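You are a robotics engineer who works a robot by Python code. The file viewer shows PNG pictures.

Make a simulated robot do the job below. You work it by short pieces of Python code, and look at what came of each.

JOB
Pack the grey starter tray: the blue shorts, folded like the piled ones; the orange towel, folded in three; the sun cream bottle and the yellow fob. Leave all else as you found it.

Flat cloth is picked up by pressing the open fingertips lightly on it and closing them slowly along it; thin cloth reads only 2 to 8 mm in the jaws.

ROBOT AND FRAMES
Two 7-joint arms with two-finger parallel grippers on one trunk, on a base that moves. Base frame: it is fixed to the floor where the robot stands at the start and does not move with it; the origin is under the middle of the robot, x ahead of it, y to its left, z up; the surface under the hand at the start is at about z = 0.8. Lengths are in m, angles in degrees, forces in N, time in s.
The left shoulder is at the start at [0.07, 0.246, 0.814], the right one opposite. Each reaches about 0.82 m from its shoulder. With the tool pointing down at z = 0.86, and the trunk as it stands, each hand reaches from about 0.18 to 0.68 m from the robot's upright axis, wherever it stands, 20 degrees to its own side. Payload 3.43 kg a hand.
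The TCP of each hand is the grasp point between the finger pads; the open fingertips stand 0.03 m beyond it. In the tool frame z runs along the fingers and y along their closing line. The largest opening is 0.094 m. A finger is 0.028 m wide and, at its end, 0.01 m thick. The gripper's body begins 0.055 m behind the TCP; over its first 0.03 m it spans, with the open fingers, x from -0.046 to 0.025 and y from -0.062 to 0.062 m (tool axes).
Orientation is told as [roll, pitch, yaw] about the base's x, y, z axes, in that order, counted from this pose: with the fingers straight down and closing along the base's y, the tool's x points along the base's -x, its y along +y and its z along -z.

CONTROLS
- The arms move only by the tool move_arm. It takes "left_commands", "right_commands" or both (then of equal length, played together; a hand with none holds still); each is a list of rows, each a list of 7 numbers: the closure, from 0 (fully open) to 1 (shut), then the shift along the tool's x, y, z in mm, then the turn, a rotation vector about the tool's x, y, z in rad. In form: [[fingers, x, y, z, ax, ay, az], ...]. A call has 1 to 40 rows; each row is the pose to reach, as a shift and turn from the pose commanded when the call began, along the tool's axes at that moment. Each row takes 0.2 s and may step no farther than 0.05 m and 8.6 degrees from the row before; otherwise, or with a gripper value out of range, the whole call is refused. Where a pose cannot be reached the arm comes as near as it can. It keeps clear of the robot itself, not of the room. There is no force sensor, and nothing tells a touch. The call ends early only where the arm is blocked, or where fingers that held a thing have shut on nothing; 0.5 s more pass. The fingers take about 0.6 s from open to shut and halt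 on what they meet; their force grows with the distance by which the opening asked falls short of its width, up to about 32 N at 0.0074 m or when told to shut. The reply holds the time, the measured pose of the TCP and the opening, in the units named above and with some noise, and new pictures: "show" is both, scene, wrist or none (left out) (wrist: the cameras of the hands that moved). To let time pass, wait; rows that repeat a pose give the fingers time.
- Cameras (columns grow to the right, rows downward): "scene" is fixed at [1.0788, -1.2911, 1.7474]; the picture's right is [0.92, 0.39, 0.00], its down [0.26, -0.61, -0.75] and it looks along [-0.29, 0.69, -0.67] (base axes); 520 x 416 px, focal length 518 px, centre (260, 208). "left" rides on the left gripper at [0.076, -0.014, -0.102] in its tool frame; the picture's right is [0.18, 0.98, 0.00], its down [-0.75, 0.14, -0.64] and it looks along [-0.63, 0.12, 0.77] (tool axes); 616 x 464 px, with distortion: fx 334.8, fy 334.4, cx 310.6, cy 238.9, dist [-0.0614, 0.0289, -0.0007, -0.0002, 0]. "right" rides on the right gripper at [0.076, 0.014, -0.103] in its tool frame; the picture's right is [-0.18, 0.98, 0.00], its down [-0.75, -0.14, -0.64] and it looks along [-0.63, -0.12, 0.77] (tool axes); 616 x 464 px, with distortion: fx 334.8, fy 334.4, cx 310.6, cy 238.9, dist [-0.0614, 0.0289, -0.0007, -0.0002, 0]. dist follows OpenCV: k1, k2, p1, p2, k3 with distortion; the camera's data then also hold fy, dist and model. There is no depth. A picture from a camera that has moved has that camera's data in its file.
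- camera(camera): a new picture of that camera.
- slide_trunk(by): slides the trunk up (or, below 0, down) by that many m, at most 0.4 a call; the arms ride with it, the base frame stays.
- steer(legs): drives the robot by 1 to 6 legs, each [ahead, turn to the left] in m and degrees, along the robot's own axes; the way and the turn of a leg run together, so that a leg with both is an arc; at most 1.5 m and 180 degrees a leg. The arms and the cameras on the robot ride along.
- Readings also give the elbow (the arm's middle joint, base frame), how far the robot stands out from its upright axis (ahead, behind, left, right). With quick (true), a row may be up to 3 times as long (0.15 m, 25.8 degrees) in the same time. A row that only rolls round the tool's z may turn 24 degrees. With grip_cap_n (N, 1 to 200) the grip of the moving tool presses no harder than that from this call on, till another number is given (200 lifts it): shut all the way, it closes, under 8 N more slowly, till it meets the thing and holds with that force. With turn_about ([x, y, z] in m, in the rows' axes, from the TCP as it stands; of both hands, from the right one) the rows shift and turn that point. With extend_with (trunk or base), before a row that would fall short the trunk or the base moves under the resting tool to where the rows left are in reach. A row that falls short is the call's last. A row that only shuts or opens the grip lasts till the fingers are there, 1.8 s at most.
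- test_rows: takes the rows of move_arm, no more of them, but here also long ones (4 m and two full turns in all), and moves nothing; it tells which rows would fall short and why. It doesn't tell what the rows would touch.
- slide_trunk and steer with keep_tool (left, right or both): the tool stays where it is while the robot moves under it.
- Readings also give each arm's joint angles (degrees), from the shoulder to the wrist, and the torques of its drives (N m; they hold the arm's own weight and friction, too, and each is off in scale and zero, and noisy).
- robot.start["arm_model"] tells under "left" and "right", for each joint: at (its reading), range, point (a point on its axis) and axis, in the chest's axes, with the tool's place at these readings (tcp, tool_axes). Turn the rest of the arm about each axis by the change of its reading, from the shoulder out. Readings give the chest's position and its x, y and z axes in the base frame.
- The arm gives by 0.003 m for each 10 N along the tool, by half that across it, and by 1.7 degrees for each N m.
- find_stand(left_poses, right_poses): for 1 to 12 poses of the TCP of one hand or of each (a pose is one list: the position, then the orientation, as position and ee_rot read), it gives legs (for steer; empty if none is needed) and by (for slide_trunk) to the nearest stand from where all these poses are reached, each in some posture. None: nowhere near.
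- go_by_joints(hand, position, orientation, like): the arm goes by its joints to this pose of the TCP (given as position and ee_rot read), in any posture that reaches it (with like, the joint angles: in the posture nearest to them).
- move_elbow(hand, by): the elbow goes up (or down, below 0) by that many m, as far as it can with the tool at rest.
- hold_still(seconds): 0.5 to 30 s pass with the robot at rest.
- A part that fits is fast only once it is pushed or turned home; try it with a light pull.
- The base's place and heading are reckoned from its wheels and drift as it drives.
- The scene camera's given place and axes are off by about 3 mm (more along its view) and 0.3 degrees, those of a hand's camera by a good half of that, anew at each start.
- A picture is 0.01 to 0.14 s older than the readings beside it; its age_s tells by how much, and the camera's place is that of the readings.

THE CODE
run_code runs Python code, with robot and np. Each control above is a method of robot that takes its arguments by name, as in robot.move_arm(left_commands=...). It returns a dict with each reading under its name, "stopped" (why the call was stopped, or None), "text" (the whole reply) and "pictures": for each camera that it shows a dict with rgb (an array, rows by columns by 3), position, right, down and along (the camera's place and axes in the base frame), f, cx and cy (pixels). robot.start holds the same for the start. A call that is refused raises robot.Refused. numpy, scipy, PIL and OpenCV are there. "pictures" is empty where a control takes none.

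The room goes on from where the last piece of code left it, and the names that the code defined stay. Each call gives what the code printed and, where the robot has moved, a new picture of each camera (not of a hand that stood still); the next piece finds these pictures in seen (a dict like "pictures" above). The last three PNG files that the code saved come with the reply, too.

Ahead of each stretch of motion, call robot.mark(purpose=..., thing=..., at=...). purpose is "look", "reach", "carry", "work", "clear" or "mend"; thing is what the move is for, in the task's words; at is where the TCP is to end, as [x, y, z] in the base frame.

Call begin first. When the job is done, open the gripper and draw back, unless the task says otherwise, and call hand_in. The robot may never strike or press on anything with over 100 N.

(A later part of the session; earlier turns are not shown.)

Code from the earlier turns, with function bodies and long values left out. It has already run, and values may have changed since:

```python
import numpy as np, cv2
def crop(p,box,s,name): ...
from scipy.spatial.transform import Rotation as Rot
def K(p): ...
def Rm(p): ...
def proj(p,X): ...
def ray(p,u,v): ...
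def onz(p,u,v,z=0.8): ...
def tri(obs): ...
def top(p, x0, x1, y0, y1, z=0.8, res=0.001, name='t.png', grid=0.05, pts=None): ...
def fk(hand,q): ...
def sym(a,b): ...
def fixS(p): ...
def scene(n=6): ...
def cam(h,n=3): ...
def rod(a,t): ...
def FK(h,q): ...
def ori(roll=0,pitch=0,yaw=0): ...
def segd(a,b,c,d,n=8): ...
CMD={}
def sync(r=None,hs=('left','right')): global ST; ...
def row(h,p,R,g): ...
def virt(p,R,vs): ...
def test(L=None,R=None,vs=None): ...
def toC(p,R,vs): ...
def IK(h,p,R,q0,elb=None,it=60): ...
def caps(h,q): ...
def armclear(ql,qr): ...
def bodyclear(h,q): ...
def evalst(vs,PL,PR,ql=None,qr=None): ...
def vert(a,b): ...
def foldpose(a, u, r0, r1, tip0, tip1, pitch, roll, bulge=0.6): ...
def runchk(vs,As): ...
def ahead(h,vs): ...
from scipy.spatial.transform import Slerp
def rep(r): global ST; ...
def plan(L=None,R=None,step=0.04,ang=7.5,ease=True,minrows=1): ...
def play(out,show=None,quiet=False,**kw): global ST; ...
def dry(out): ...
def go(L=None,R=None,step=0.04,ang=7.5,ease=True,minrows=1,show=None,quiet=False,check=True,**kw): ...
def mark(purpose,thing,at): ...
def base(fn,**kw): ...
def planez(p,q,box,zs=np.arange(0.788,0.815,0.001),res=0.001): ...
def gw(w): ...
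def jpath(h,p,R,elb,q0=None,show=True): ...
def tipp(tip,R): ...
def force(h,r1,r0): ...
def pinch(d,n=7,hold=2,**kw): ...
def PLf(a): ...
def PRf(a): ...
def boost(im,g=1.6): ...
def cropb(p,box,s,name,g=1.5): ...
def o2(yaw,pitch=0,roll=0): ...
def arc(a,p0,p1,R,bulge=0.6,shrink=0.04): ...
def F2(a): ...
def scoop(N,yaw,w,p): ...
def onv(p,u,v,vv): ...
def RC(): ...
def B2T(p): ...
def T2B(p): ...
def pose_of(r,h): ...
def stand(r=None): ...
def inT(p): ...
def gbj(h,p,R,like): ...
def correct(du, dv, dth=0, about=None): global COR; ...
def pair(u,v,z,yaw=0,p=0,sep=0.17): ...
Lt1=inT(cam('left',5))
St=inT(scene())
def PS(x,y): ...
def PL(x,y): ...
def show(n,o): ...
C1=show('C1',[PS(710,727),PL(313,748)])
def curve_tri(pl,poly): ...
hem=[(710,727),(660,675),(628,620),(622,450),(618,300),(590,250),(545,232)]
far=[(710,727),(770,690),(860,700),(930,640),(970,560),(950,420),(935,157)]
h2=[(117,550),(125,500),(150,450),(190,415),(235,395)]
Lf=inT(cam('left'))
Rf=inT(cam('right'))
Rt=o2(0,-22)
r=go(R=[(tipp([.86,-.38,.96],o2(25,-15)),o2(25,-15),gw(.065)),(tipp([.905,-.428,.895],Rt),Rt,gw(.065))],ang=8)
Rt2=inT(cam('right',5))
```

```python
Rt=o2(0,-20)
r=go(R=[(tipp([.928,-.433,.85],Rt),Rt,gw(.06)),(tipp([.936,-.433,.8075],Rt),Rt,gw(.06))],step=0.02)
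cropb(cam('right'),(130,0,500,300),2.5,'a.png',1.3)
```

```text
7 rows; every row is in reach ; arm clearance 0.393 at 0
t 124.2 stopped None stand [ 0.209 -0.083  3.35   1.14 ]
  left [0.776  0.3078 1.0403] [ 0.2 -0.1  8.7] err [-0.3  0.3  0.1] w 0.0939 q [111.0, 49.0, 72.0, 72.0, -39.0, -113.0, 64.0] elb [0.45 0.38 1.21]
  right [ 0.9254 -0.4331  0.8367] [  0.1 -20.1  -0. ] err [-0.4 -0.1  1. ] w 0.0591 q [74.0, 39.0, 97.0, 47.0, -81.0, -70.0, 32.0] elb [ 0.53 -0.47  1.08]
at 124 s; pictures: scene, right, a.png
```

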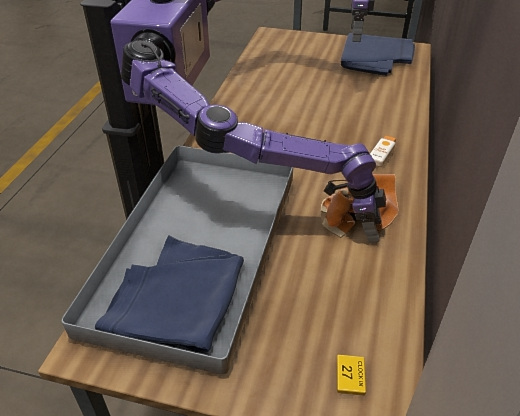

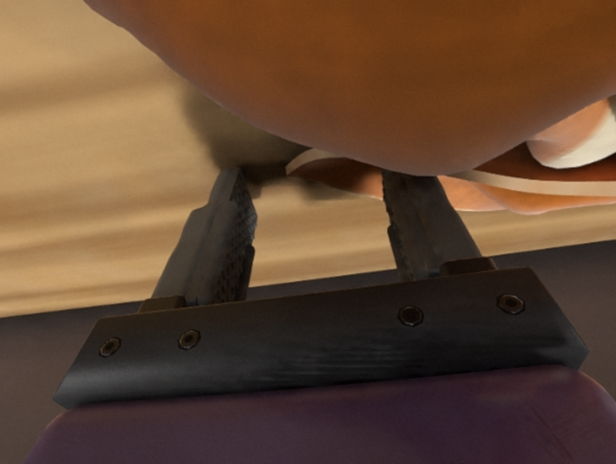

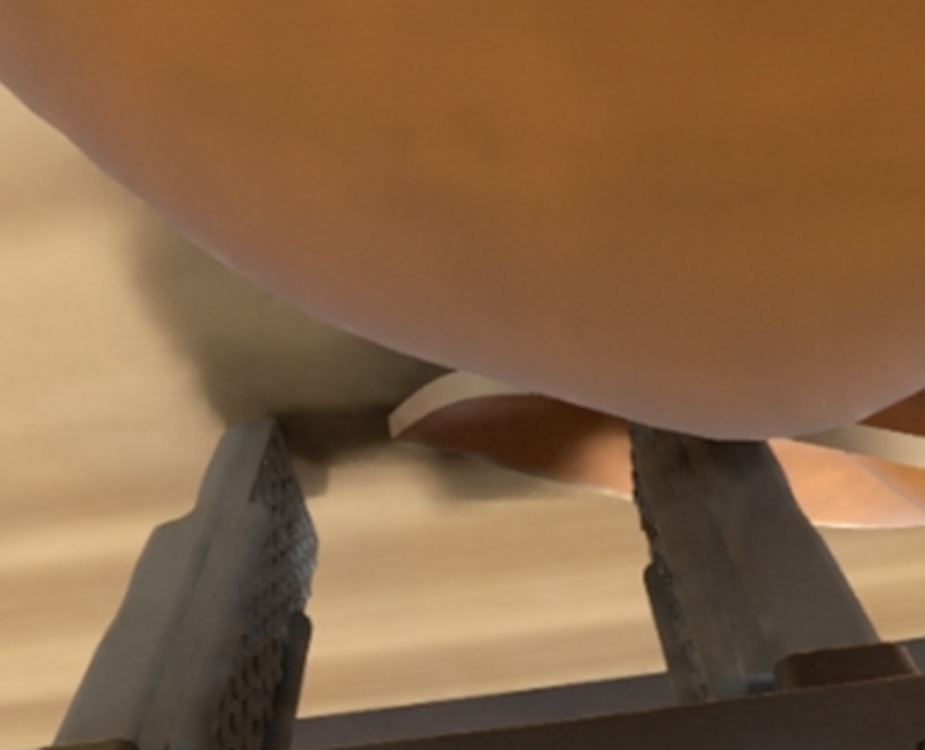

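```python
r=pinch({'right':[0,0.023,0]},n=6,hold=1)
mark('work','orange towel',[.62,-.15,1.36])
r=go(R=[(tipp([.925,-.405,.87],Rt),Rt),(tipp([.89,-.38,.97],o2(0,-15)),o2(0,-15))],step=0.03)
Sg=inT(scene()); cropb(Sg,(280,100,430,260),6,'a.png',1.2)
```

```text
t 125.8 stopped None stand [ 0.209 -0.083  3.35   1.139]
  left [0.776  0.3078 1.0402] [ 0.2 -0.1  8.7] err [-0.3  0.3  0. ] w 0.0939 q [111.0, 49.0, 72.0, 72.0, -39.0, -113.0, 64.0] elb [0.45 0.38 1.21]
  right [ 0.9255 -0.4099  0.8366] [  0.1 -20.1  -0.1] err [-0.2  0.1  0.9] w 0.0032 q [74.0, 38.0, 98.0, 50.0, -84.0, -72.0, 36.0] elb [ 0.53 -0.46  1.08]
8 rows; every row is in reach ; arm clearance 0.393 at 0
t 127.9 stopped None stand [ 0.209 -0.083  3.35   1.141]
  left [0.7763 0.3078 1.04  ] [0.2 0.  8.7] err [ 0.   0.3 -0.2] w 0.0939 q [111.0, 49.0, 72.0, 72.0, -39.0, -113.0, 64.0] elb [0.45 0.38 1.21]
  right [ 0.8822 -0.3798  0.9989] [ -0.  -15.3  -0.1] err [-0.1  0.2 -0.1] w 0.0029 q [90.0, 47.0, 98.0, 69.0, -69.0, -100.0, 57.0] elb [ 0.52 -0.5   1.14]
at 128 s; pictures: scene, right, a.png
```

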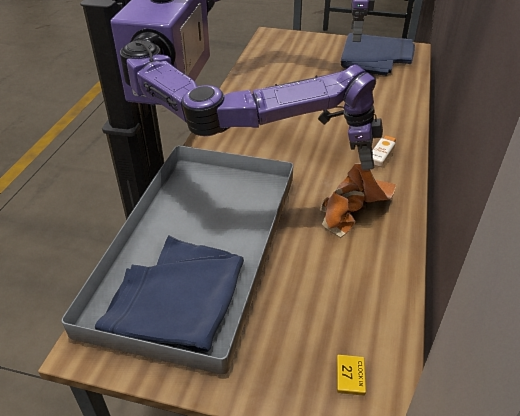

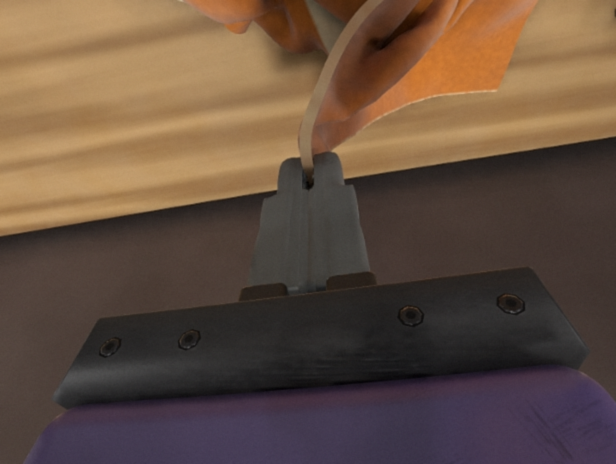

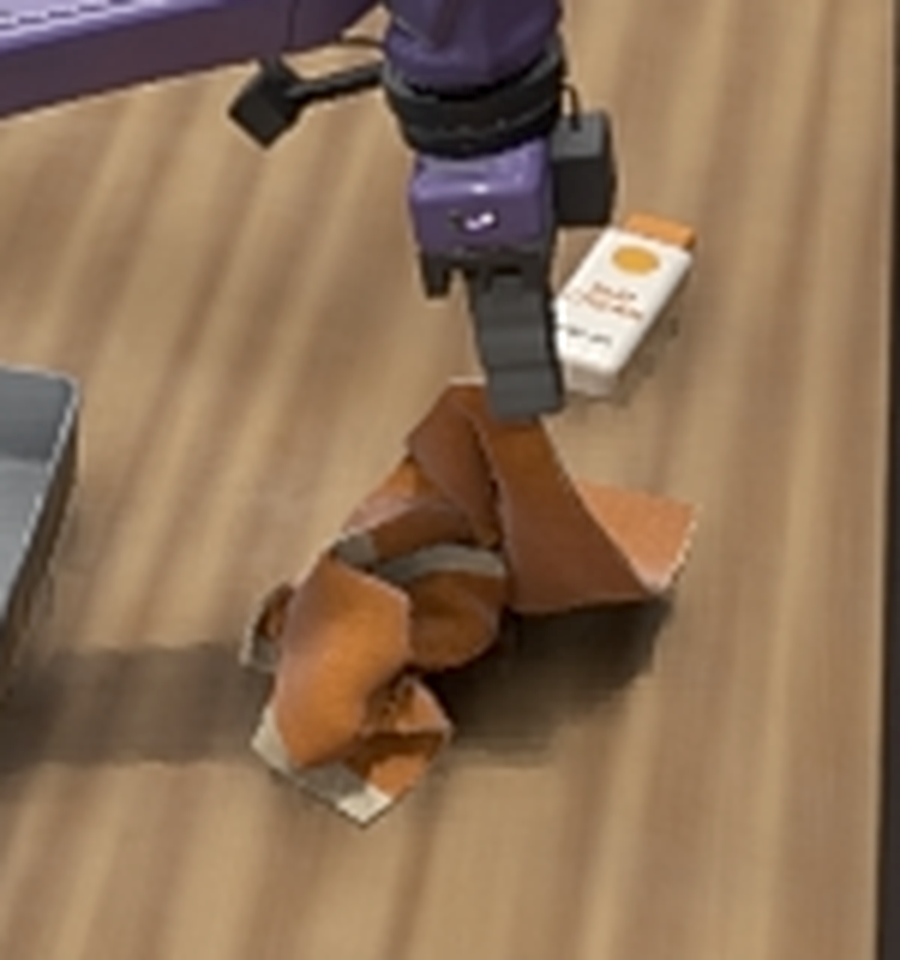

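```python
r=base(robot.slide_trunk,by=0.11)
W=[(tipp([.83,-.33,1.22],o2(25,-15)),o2(25,-15)),(tipp([.76,-.24,1.35],o2(60,-10)),o2(60,-10)),(tipp([.68,-.16,1.38],o2(90,-5,20)),o2(90,-5,20))]
r=go(R=W,step=0.035)
robot.hold_still(seconds=0.7)
Sh=inT(scene(3)); Rh=inT(cam('right',2)); cropb(Sh,(230,0,400,200),5,'a.png',1.3)
```

```text
t 130.2 stopped None stand [ 0.209 -0.083  3.35   1.249]
  left [0.7769 0.3076 1.1491] [0.2 0.  8.7] err [0. 0. 0.] w 0.0939 q [111.0, 49.0, 72.0, 72.0, -39.0, -113.0, 64.0] elb [0.45 0.38 1.32]
  right [ 0.8824 -0.3799  1.1081] [ -0.  -15.1  -0.1] err [0. 0. 0.] w 0.0029 q [89.0, 46.0, 99.0, 69.0, -69.0, -101.0, 57.0] elb [ 0.52 -0.5   1.25]
16 rows; every row is in reach ; arm clearance 0.393 at 0
t 134.0 stopped None stand [ 0.209 -0.083  3.35   1.25 ]
  left [0.7766 0.3076 1.1499] [0.2 0.  8.7] err [-0.3  0.   0.8] w 0.0939 q [111.0, 49.0, 72.0, 72.0, -39.0, -113.0, 64.0] elb [0.45 0.38 1.32]
  right [ 0.6766 -0.1707  1.4091] [ -5.3 -20.   91.8] err [-0.9 -0.5  1. ] w 0.0029 q [119.0, 36.0, 108.0, 82.0, -11.0, -135.0, 23.0] elb [ 0.51 -0.45  1.38]
at 135 s; pictures: scene, right, left, a.png
```

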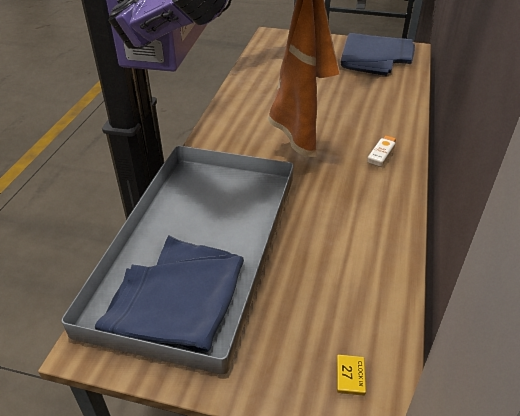

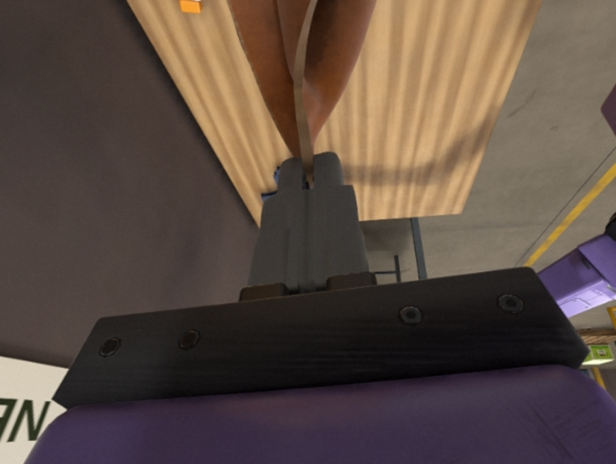

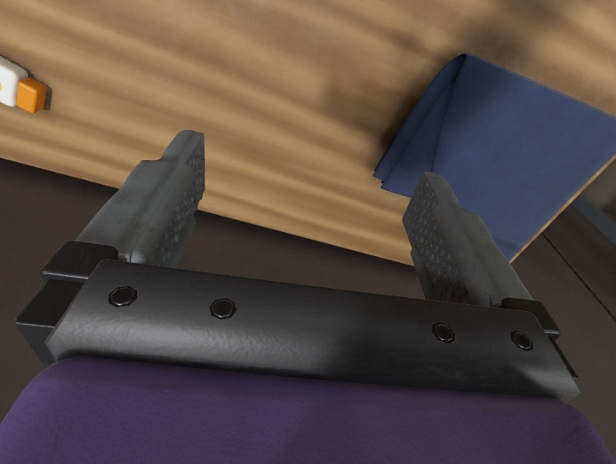

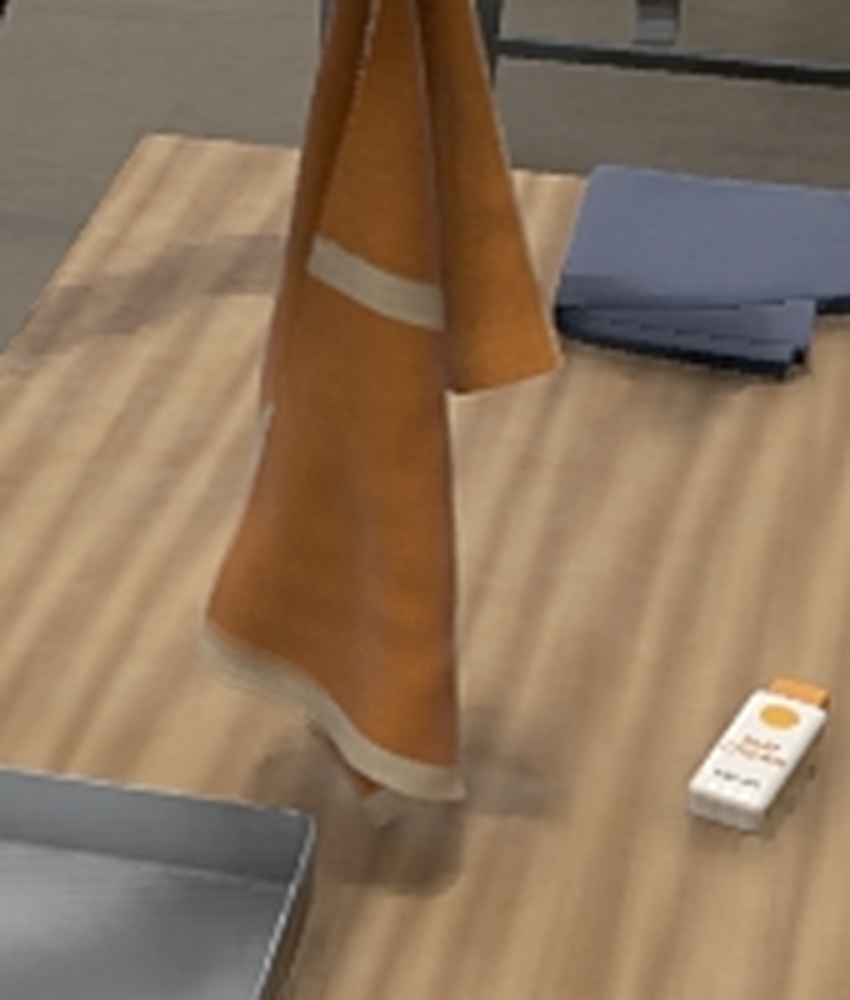

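```python
print([onv(Sh,342,74,v).round(3) for v in(-.2,-.15,-.1)], 'bottom',onv(Sh,230+382/5,825/5,-.15).round(3))
RLa=o2(-90,0,-70); RRa=o2(150,-5,10)
o=plan(L=[([.70,.22,1.13],o2(-50,0,-40),gw(.08)),([.68,.12,1.12],RLa,gw(.075))],R=[(tipp([.675,-.16,1.38],o2(125,-5,15)),o2(125,-5,15)),(tipp([.67,-.16,1.38],RRa),RRa)],ang=8)
if dry(o):
    mark('reach','orange towel',[.68,-.07,1.12]); r=play(o)
    robot.hold_still(seconds=1.0)
    Sh=inT(scene(2)); Lh=inT(cam('left',2)); cropb(Sh,(230,0,400,200),5,'a.png',1.3); cropb(Lh,(100,0,520,320),2.5,'b.png',1.3)
```

```text
[array([ 0.784, -0.2  ,  1.121]), array([ 0.78 , -0.15 ,  1.095]), array([ 0.776, -0.1  ,  1.07 ])] bottom [ 0.704 -0.15   0.778]
17 rows; every row is in reach ; arm clearance 0.381 at 16
t 141.7 stopped None stand [ 0.209 -0.083  3.35   1.249]
  left [0.6787 0.1206 1.1206] [ -0.4 -70.2 -89.4] err [-1.3  0.6  0.6] w 0.077 q [77.0, 69.0, 95.0, 102.0, -6.0, -71.0, -66.0] elb [0.37 0.44 1.22]
  right [ 0.6667 -0.1653  1.4108] [-11.3  -0.7 150.8] err [-0.7 -0.1  1.4] w 0.0029 q [126.0, 32.0, 101.0, 80.0, -4.0, -144.0, -30.0] elb [ 0.51 -0.43  1.41]
at 143 s; pictures: scene, right, left, a.png, b.png
```

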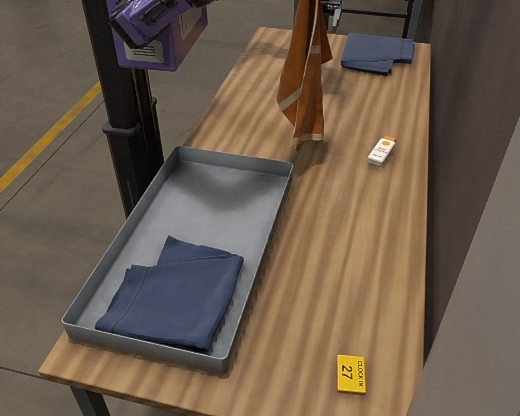

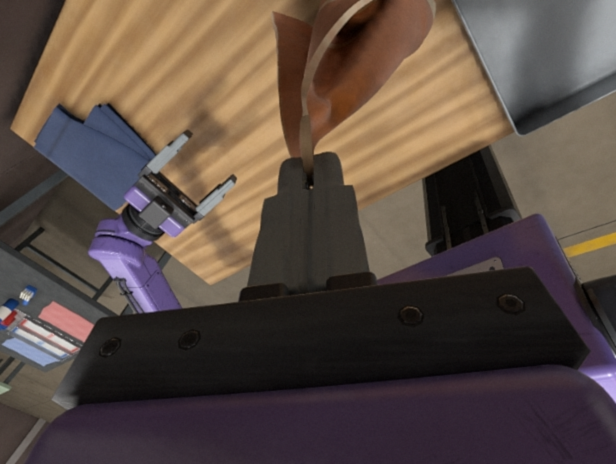

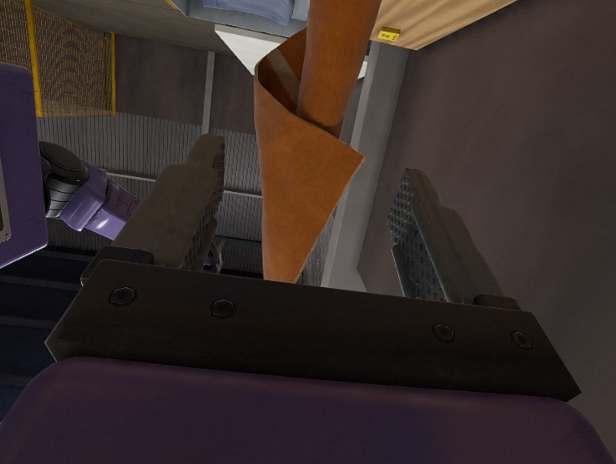

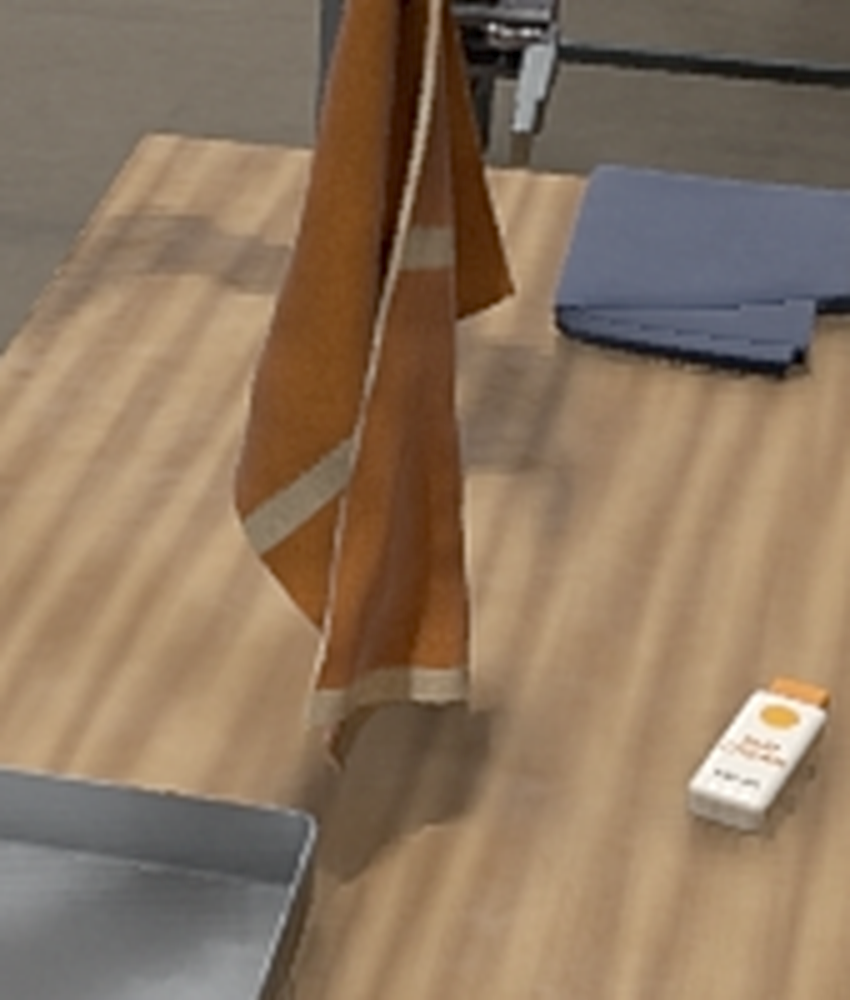

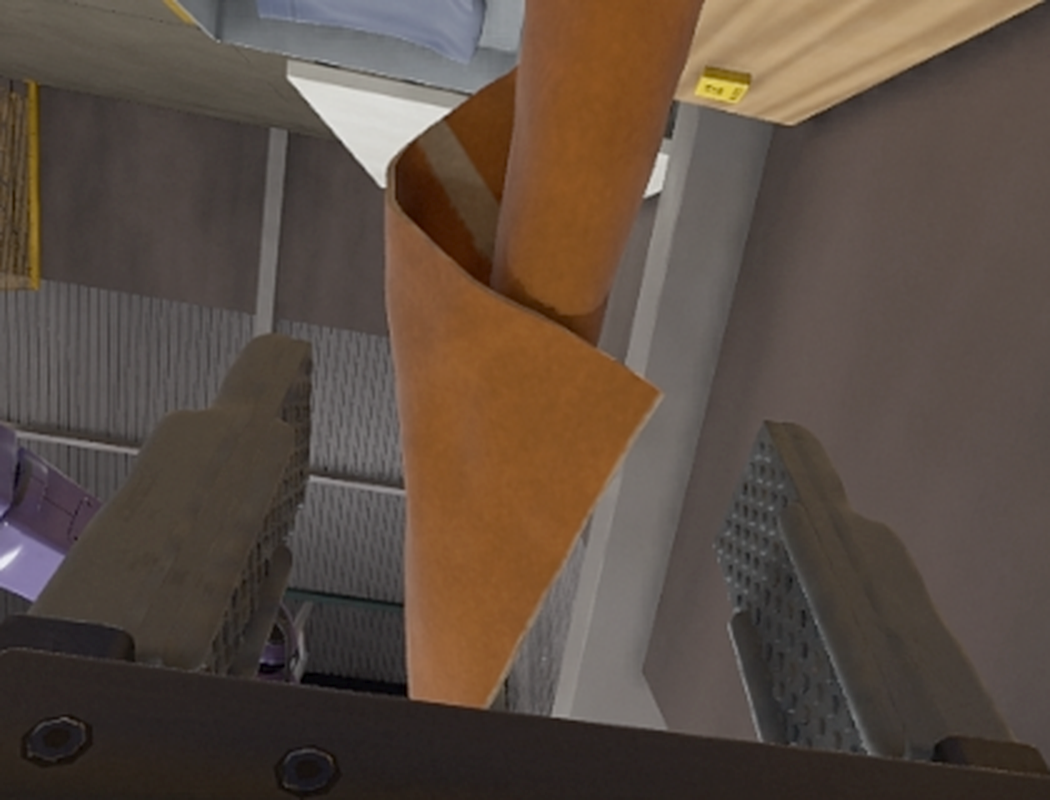

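```python
Rh=inT(cam('right',2))
C4=show('C4',[(Sh,230+514/5-.5,293/5-.5),(Lh,100+662/2.5-.5,394/2.5-.5),(Rh,273,11)])
C4b=show('C4 LR',[(Lh,100+662/2.5-.5,394/2.5-.5),(Rh,273,11)])
def edge_dir(views):
    ns=[np.cross(ray(p,*a),ray(p,*b)) for p,a,b in views]; ns=[n/np.linalg.norm(n) for n in ns]
    return np.linalg.svd(np.array(ns))[2][-1]
dl=edge_dir([(Lh,(364.3,157),(100+560/2.5,325/2.5)),(Rh,(273,11),(310,25)),(Sh,(332.3,58.1),(230+458/5,319/5-.5))]); print('long',dl.round(2))
ds=tipp([0,0,0],np.eye(3))*0+(CMD['right'][0]+0.03*CMD['right'][1][:,2]-C4); print('short',ds.round(3),np.linalg.norm(ds).round(3))
ds/=np.linalg.norm(ds)
if dl[0]>0: dl=-dl
n=np.cross(dl,ds); n/=np.linalg.norm(n); print('normal',n.round(2),'angle',np.degrees(np.arccos(dl@ds)).round(1),'bisector',((dl+ds)/np.linalg.norm(dl+ds)).round(2))
cropb(Rh,(220,0,460,200),4,'a.png',1.3)
```

```text
C4 [ 0.748 -0.106  1.112] [[1.0, 1.4], [-2.2, 2.3], [0.0, 2.3]]
C4 LR [ 0.75  -0.107  1.11 ] [[-0.0, -0.0], [-0.1, -0.1]]
long [-0.82 -0.45 -0.35]
short [-0.078 -0.054  0.268] 0.284
normal [-0.49  0.87  0.03] angle 91.3 bisector [-0.78 -0.46  0.42]
at 143 s; pictures: a.png
```

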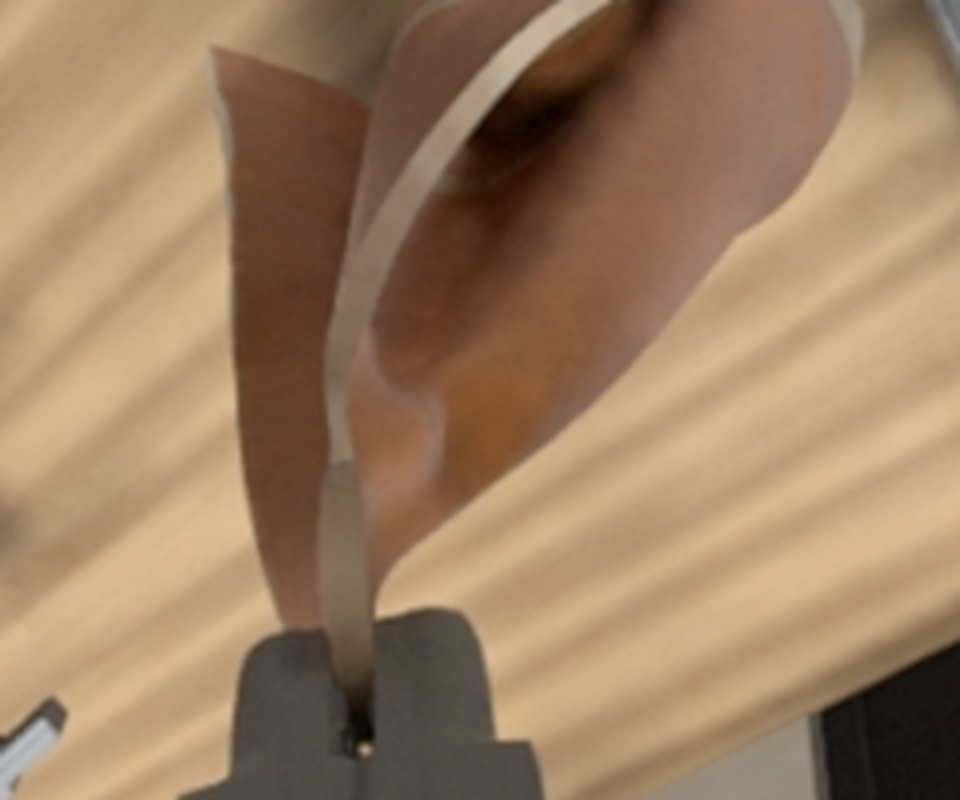

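```python
def zx(z,x):
    z=np.array(z,float); z/=np.linalg.norm(z); x=np.array(x,float); x=x-z*(x@z); x/=np.linalg.norm(x); return np.stack([x,np.cross(z,x),z],1)
a_=np.array([-.45,-.89,-0.05]); Rc4=zx(a_,[0,0,-1]); a_=Rc4[:,2]; l_=Rc4[:,1]
tip=C4b+0.034*a_-0.011*l_+[0,0,0.008]
print(tip.round(3),test([(tipp(tip-0.065*a_,Rc4),Rc4),(tipp(tip,Rc4),Rc4)])['text'])
r=go(L=[(tipp(tip-0.065*a_,Rc4),Rc4,gw(.07))],step=0.03)
Sh=inT(scene(2)); Lh=inT(cam('left',2)); Rh=inT(cam('right',2)); cropb(Rh,(160,0,460,200),3.5,'a.png',1.3); cropb(Lh,(100,0,520,320),2.5,'b.png',1.3)
print(proj(Lh,C4b),proj(Rh,C4b))
```

```text
[ 0.725 -0.132  1.116] every row is in reach
8 rows; every row is in reach ; arm clearance 0.314 at 7
t 144.9 stopped None stand [ 0.209 -0.083  3.35   1.25 ]
  left [ 0.7671 -0.0474  1.1218] [   1.3  -87.3 -118.3] err [-0.7 -0.1  1.2] w 0.071 q [75.0, 13.0, 99.0, 40.0, 21.0, -114.0, -60.0] elb [0.54 0.23 1.18]
  right [ 0.6669 -0.1656  1.4108] [-11.3  -0.7 150.6] err [-0.5 -0.4  1.4] w 0.0029 q [126.0, 32.0, 101.0, 80.0, -4.0, -144.0, -30.0] elb [ 0.5  -0.44  1.41]
[[334.23032201 140.45943732]] [[272.90668398  10.94110125]]
at 146 s; pictures: scene, left, a.png, b.png
```

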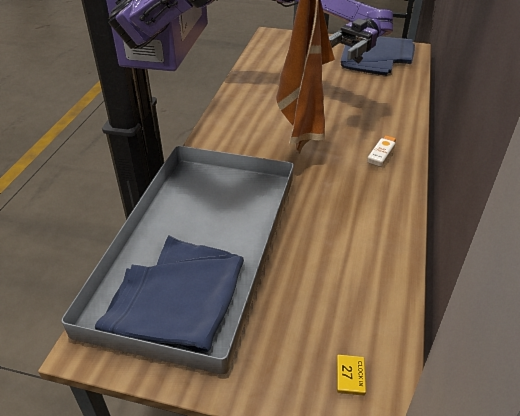

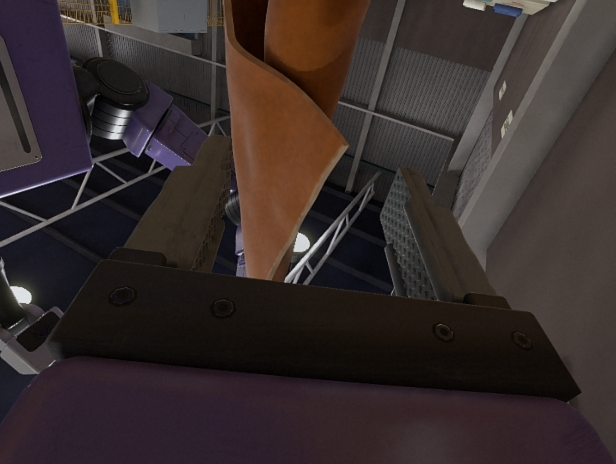

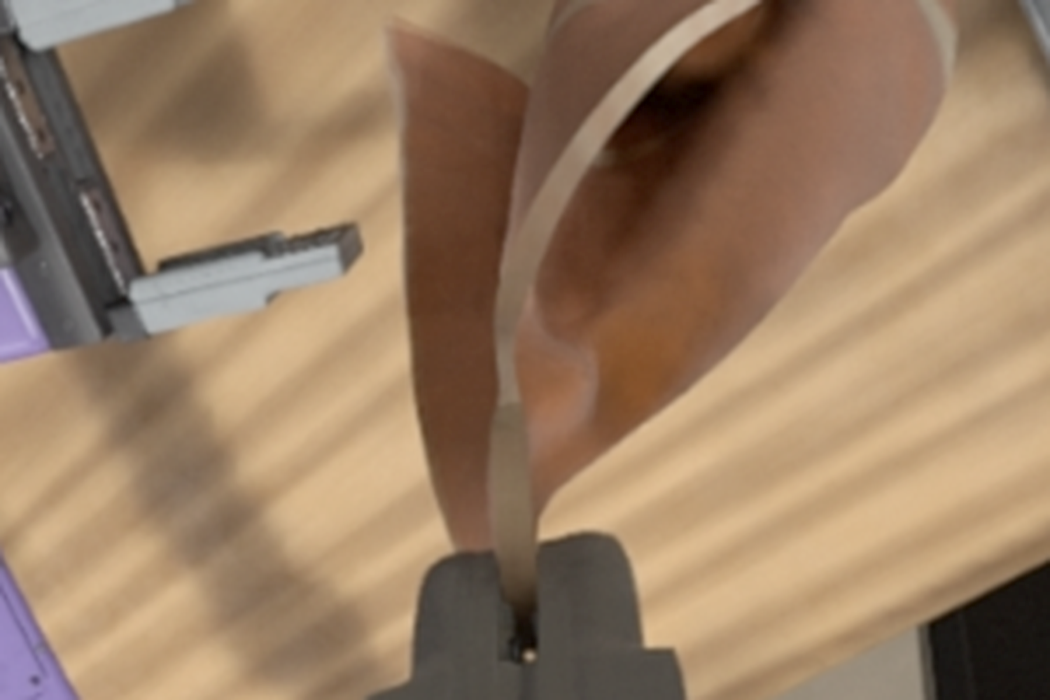

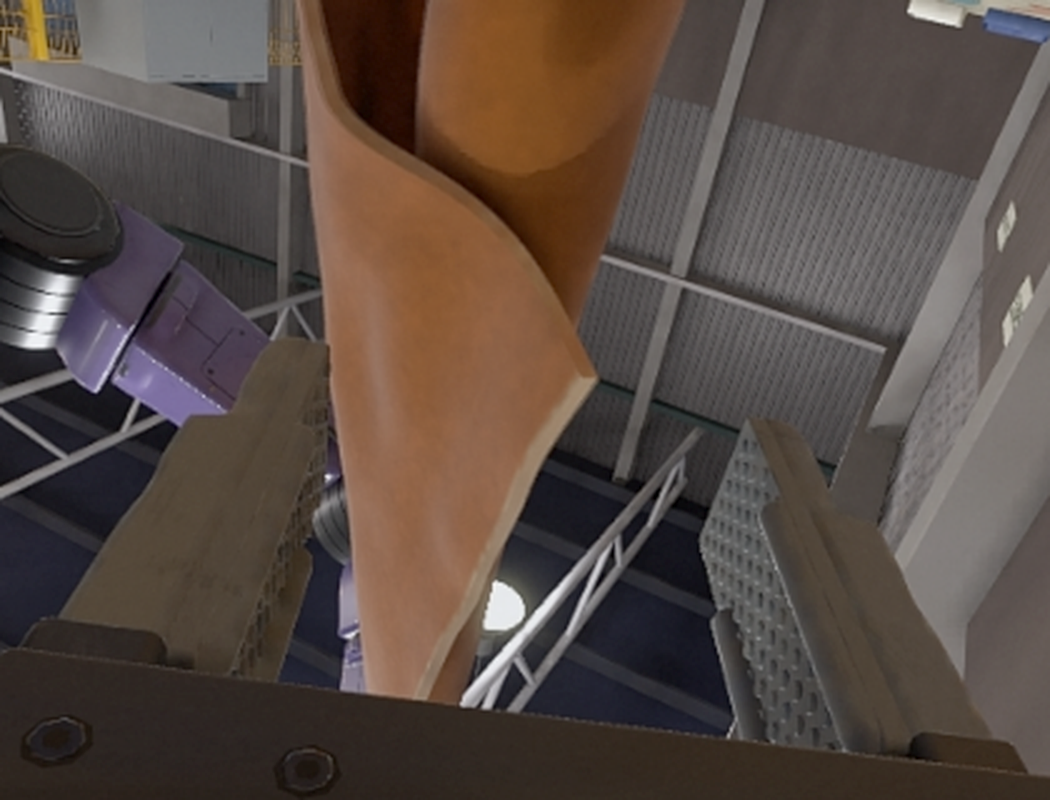

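```python
tip2=tip+[0,0,0.002]
r=go(L=[(tipp(tip2,Rc4),Rc4,gw(.062)),(tipp(tip2,Rc4),Rc4,1.0)],step=0.025,ease=False,quiet=True)
r=play({'left':[(CMD['left'][0],Rc4,1.0)]})
```

```text
5 rows; every row is in reach ; arm clearance 0.283 at 2
t 148.5 stopped None stand [ 0.209 -0.083  3.35   1.248]
  left [ 0.7378 -0.105   1.1204] [  -1.7  -87.3 -115.2] err [-0.7  0.2  1.1] w 0.007 q [74.0, 14.0, 98.0, 53.0, 13.0, -98.0, -66.0] elb [0.53 0.23 1.17]
  right [ 0.6671 -0.1658  1.4106] [-11.3  -0.7 150.6] err [-0.4 -0.6  1.2] w 0.0029 q [126.0, 32.0, 101.0, 80.0, -4.0, -144.0, -30.0] elb [ 0.51 -0.43  1.41]
at 149 s; pictures: scene, left
```

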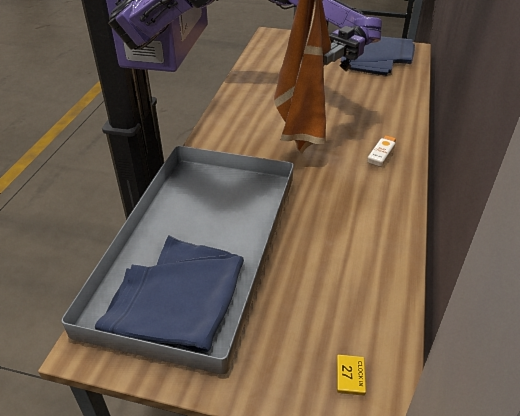

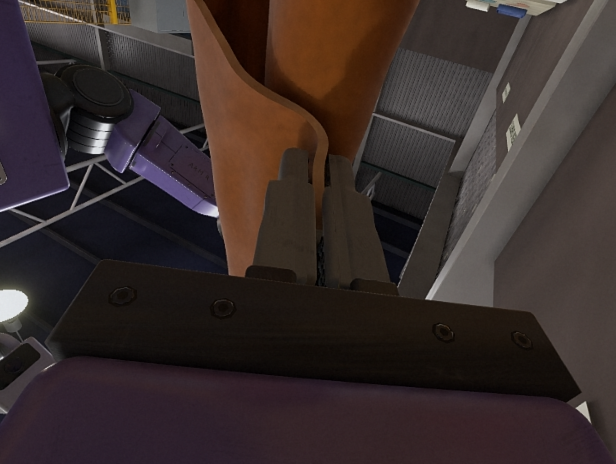

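```python
def tips(h): p,R=CMD[h]; return p+0.03*R[:,2]
tr,tl=tips('right'),tips('left'); c0=(tr+tl)/2; d0=(tl-tr); s0=np.linalg.norm(d0); d0/=s0
c1=np.array([.775,0.0,1.34]); d1=np.array([0,1.,0]); SEP=0.255
RL1=o2(-90,-15,-18); RR1=o2(90,-15,18)
WL=[];WR=[]
for s in(0.25,0.5,0.75,1.0):
    d=d0*(1-s)+d1*s; d/=np.linalg.norm(d); c=c0+(c1-c0)*np.array([s*s,s,s]); sp=0.25+(SEP-0.25)*s
    RL=Slerp([0,1],Rot.from_matrix([CMD['left'][1],RL1]))(s).as_matrix(); RR=Slerp([0,1],Rot.from_matrix([CMD['right'][1],RR1]))(s).as_matrix()
    WL.append((tipp(c+d*sp/2,RL),RL)); WR.append((tipp(c-d*sp/2,RR),RR))
mark('work','orange towel',WR[-1][0])
r=go(WL,WR,step=0.028,ang=5.5)
Si=inT(scene(2)); cropb(Si,(230,0,430,200),4.5,'a.png',1.3)
```

```text
16 rows; every row is in reach ; arm clearance 0.211 at 15
t 152.8 stopped None stand [ 0.209 -0.083  3.35   1.249]
  left [0.7665 0.1363 1.3691] [ 16.  -17.1 -94.7] err [-1.1 -0.5  1.5] w 0.007 q [128.0, 37.0, 81.0, 70.0, -22.0, -111.0, -22.0] elb [0.45 0.33 1.4 ]
  right [ 0.7668 -0.1372  1.3684] [-15.9 -17.6  95.2] err [-0.8 -0.4  0.8] w 0.0029 q [122.0, 29.0, 93.0, 74.0, -31.0, -111.0, -3.0] elb [ 0.52 -0.42  1.39]
at 153 s; pictures: scene, right, left, a.png
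```

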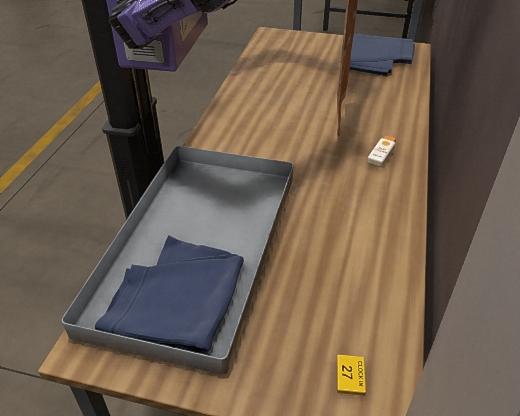

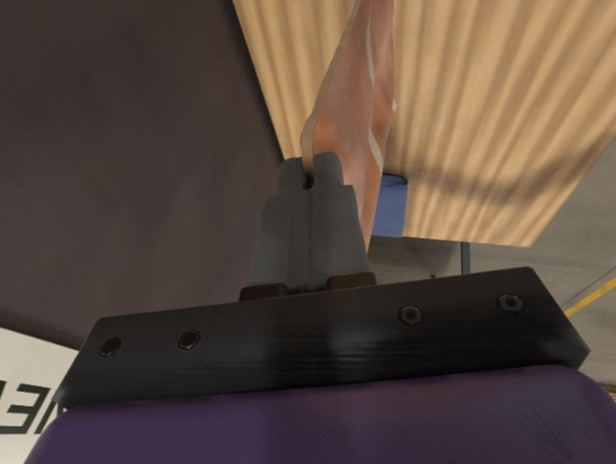

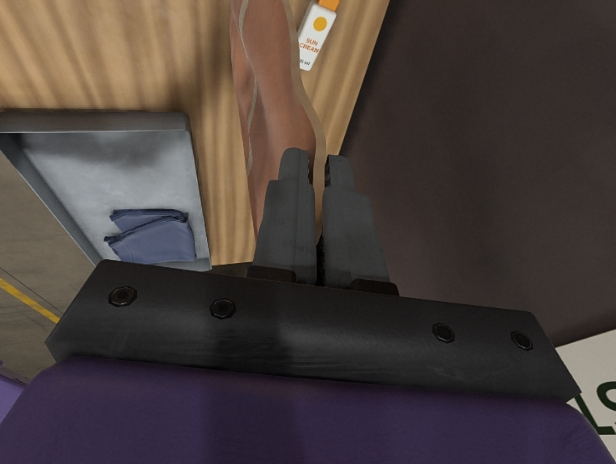

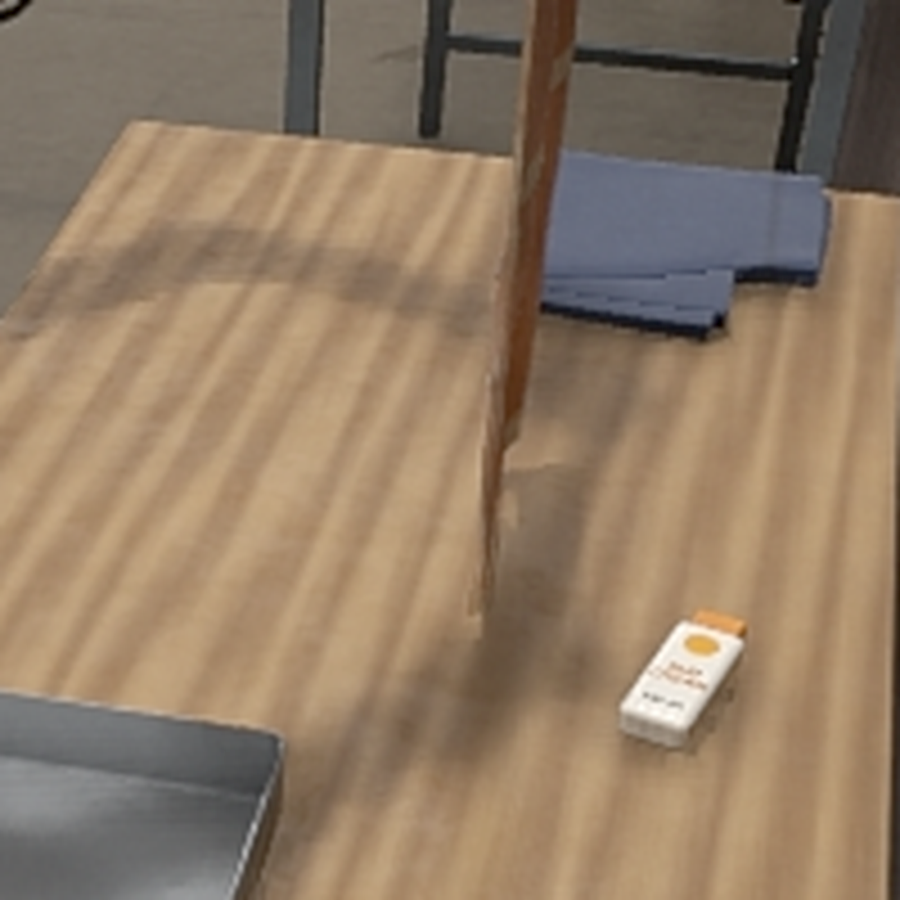

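```python
print([onv(Si,230+477/4.5-.5,637/4.5-.5,v).round(3) for v in(-.16,-.145,-.13)], onv(Si,230+512/4.5-.5,445/4.5-.5,.145).round(3))
def two(u,z,p,roll=14,v=0.0,sep=None):
    sep=sep or SEP; RL=o2(-90,p,-roll); RR=o2(90,p,roll)
    return (tipp([u,v+sep/2,z],RL),RL),(tipp([u,v-sep/2,z],RR),RR)
P=[two(*x) for x in[(.83,1.31,-18),(.825,1.28,-15),(.78,1.25,-10),(.70,1.19,-8),(.60,1.11,-8),(.5,1.01,-5),(.455,.96,0),(.5,.92,15),(.60,.82,40)]]
dry(plan([a[0] for a in P],[a[1] for a in P]))
```

```text
[array([ 0.785, -0.16 ,  0.888]), array([ 0.783, -0.145,  0.878]), array([ 0.782, -0.13 ,  0.868])] [0.771 0.145 0.857]
22 rows; left hand would fall short: row 13, 14, 15, 16 (row 13: joint 4 at its end (1 is at the shoulder); short by 0.024 m and 0.0 degrees; another posture of the arm reaches the last pose; with extend_with the robot looks for a place from which the rows are in reach)
right hand would fall short: row 13, 14, 15, 16 (row 13: joint 4 at its end (1 is at the shoulder); short by 0.005 m and 0.0 degrees; another posture of the arm reaches the last pose; with extend_with the robot looks for a place from which the rows are in reach) ; arm clearance 0.186 at 14
at 156 s; pictures: scene
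```

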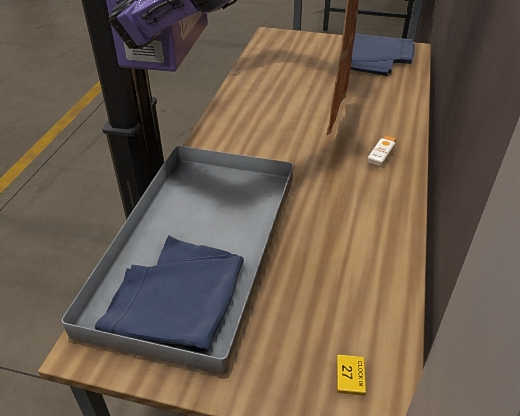

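```python
P=[two(*x) for x in[(.825,1.315,-18),(.825,1.285,-15),(.785,1.252,-10),(.70,1.185,-6),(.60,1.10,0),(.52,1.025,12),(.47,.975,21)]]
r=go([a[0] for a in P],[a[1] for a in P],step=0.025,ang=5)
Sj=inT(scene(3)); cropb(Sj,(200,40,400,200),5,'a.png',1.2)
top(Sj,0.35,0.95,-0.3,0.3,z=0.803,res=0.0007,name='b.png')
```

```text
24 rows; every row is in reach ; arm clearance 0.199 at 23
t 161.1 stopped None stand [ 0.209 -0.083  3.35   1.251]
  left [0.4789 0.1349 1.0031] [-21.3 -13.2 -84.9] err [-1.5  0.2  0.9] w 0.007 q [106.0, 72.0, 59.0, 136.0, -47.0, -88.0, -8.0] elb [0.36 0.45 1.27]
  right [ 0.479  -0.1356  1.0037] [ 21.3 -13.2  85.1] err [-1.5 -0.8  1.5] w 0.0029 q [90.0, 49.0, 75.0, 134.0, -56.0, -78.0, 17.0] elb [ 0.51 -0.51  1.24]
at 161 s; pictures: scene, right, left, a.png, b.png
```

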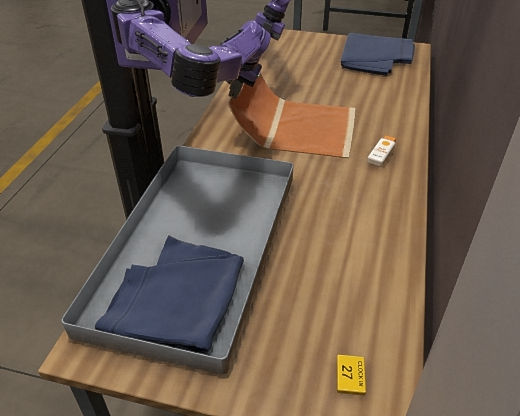

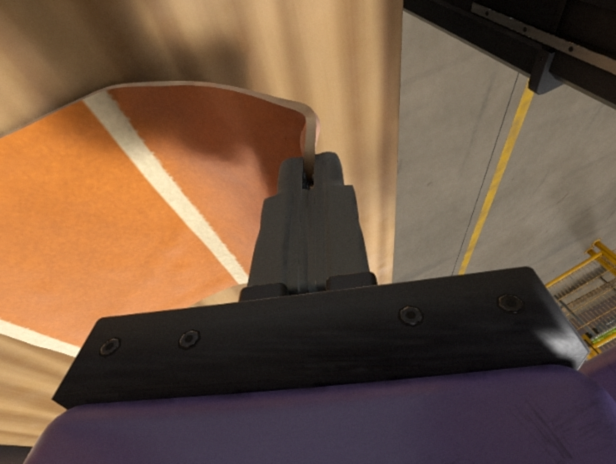

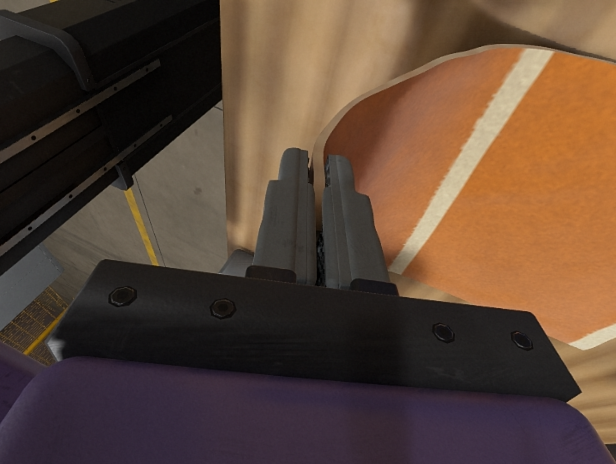

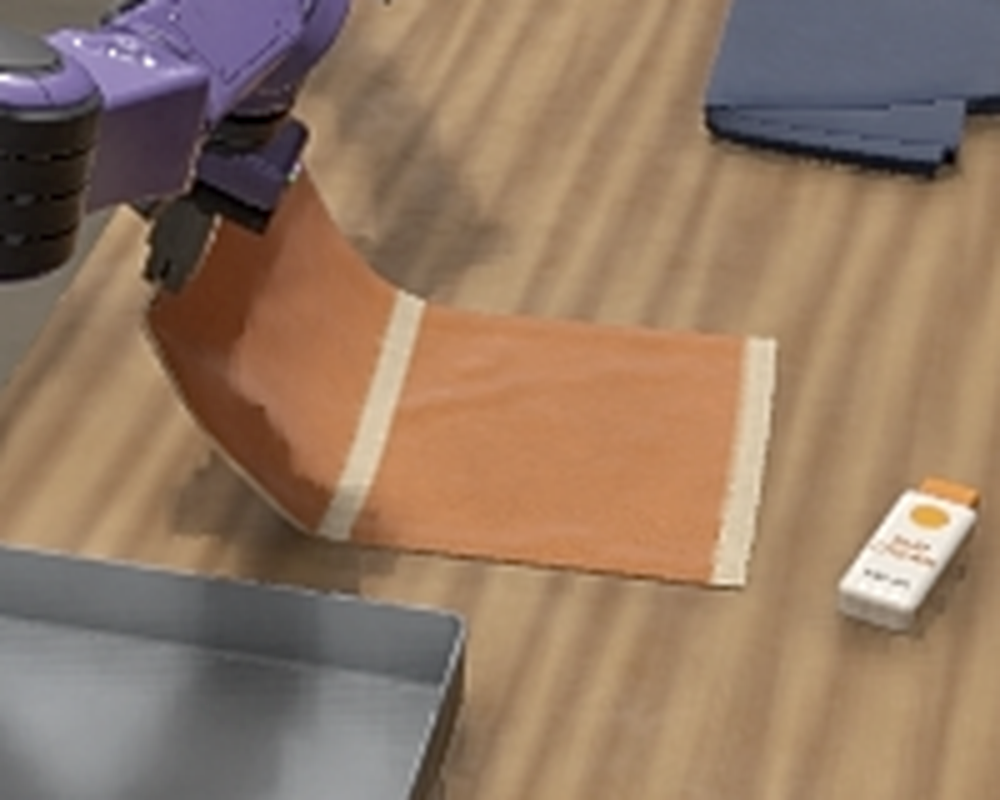

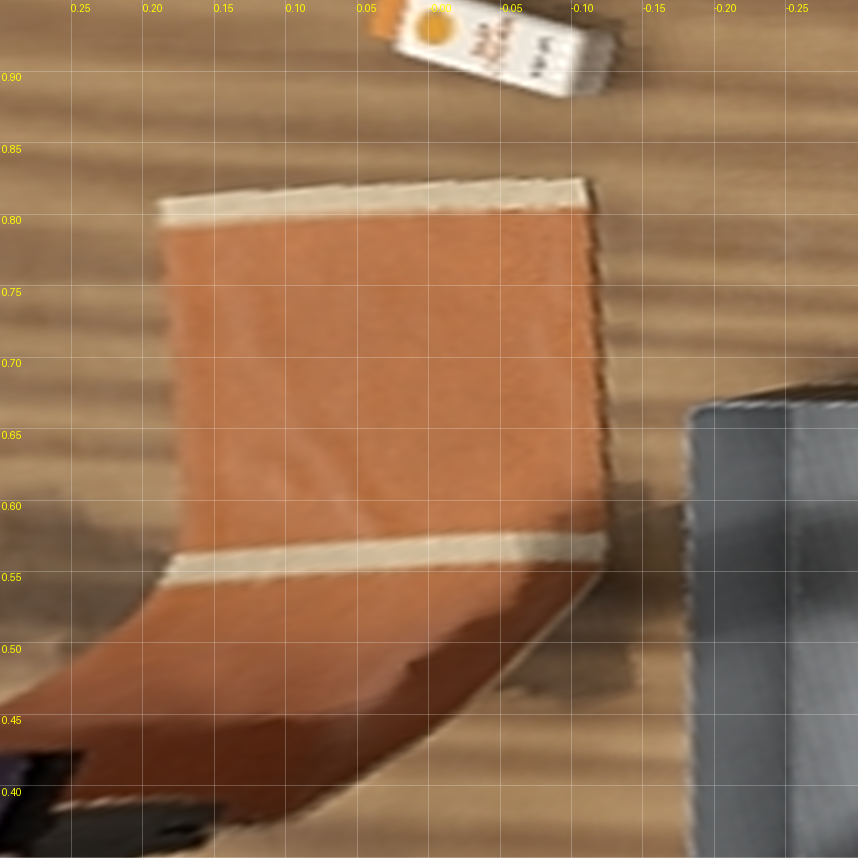

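```python
Lj=inT(cam('left')); Rj=inT(cam('right'))
top(Lj,0.45,0.9,-0.2,0.25,z=0.804,res=0.0006,name='a.png'); top(Rj,0.45,0.9,-0.2,0.25,z=0.804,res=0.0006,name='b.png')
print(tri([(Lj,540,48),(Rj,247,285)]))
for h in('left','right'):
    p,R=CMD[h]; print(h,proj(Sj,p+0.03*R[:,2]).round(1))
cropb(Sj,(215,55,275,115),14,'c.png',1.6)
```

```text
(array([0.55646936, 0.16396071, 0.81589977]), [array([-0.4, -0.1]), array([-0.1,  0.1])])
left [[256.1  57.8]]
right [[234.3  95.2]]
at 163 s; pictures: a.png, b.png, c.png
```

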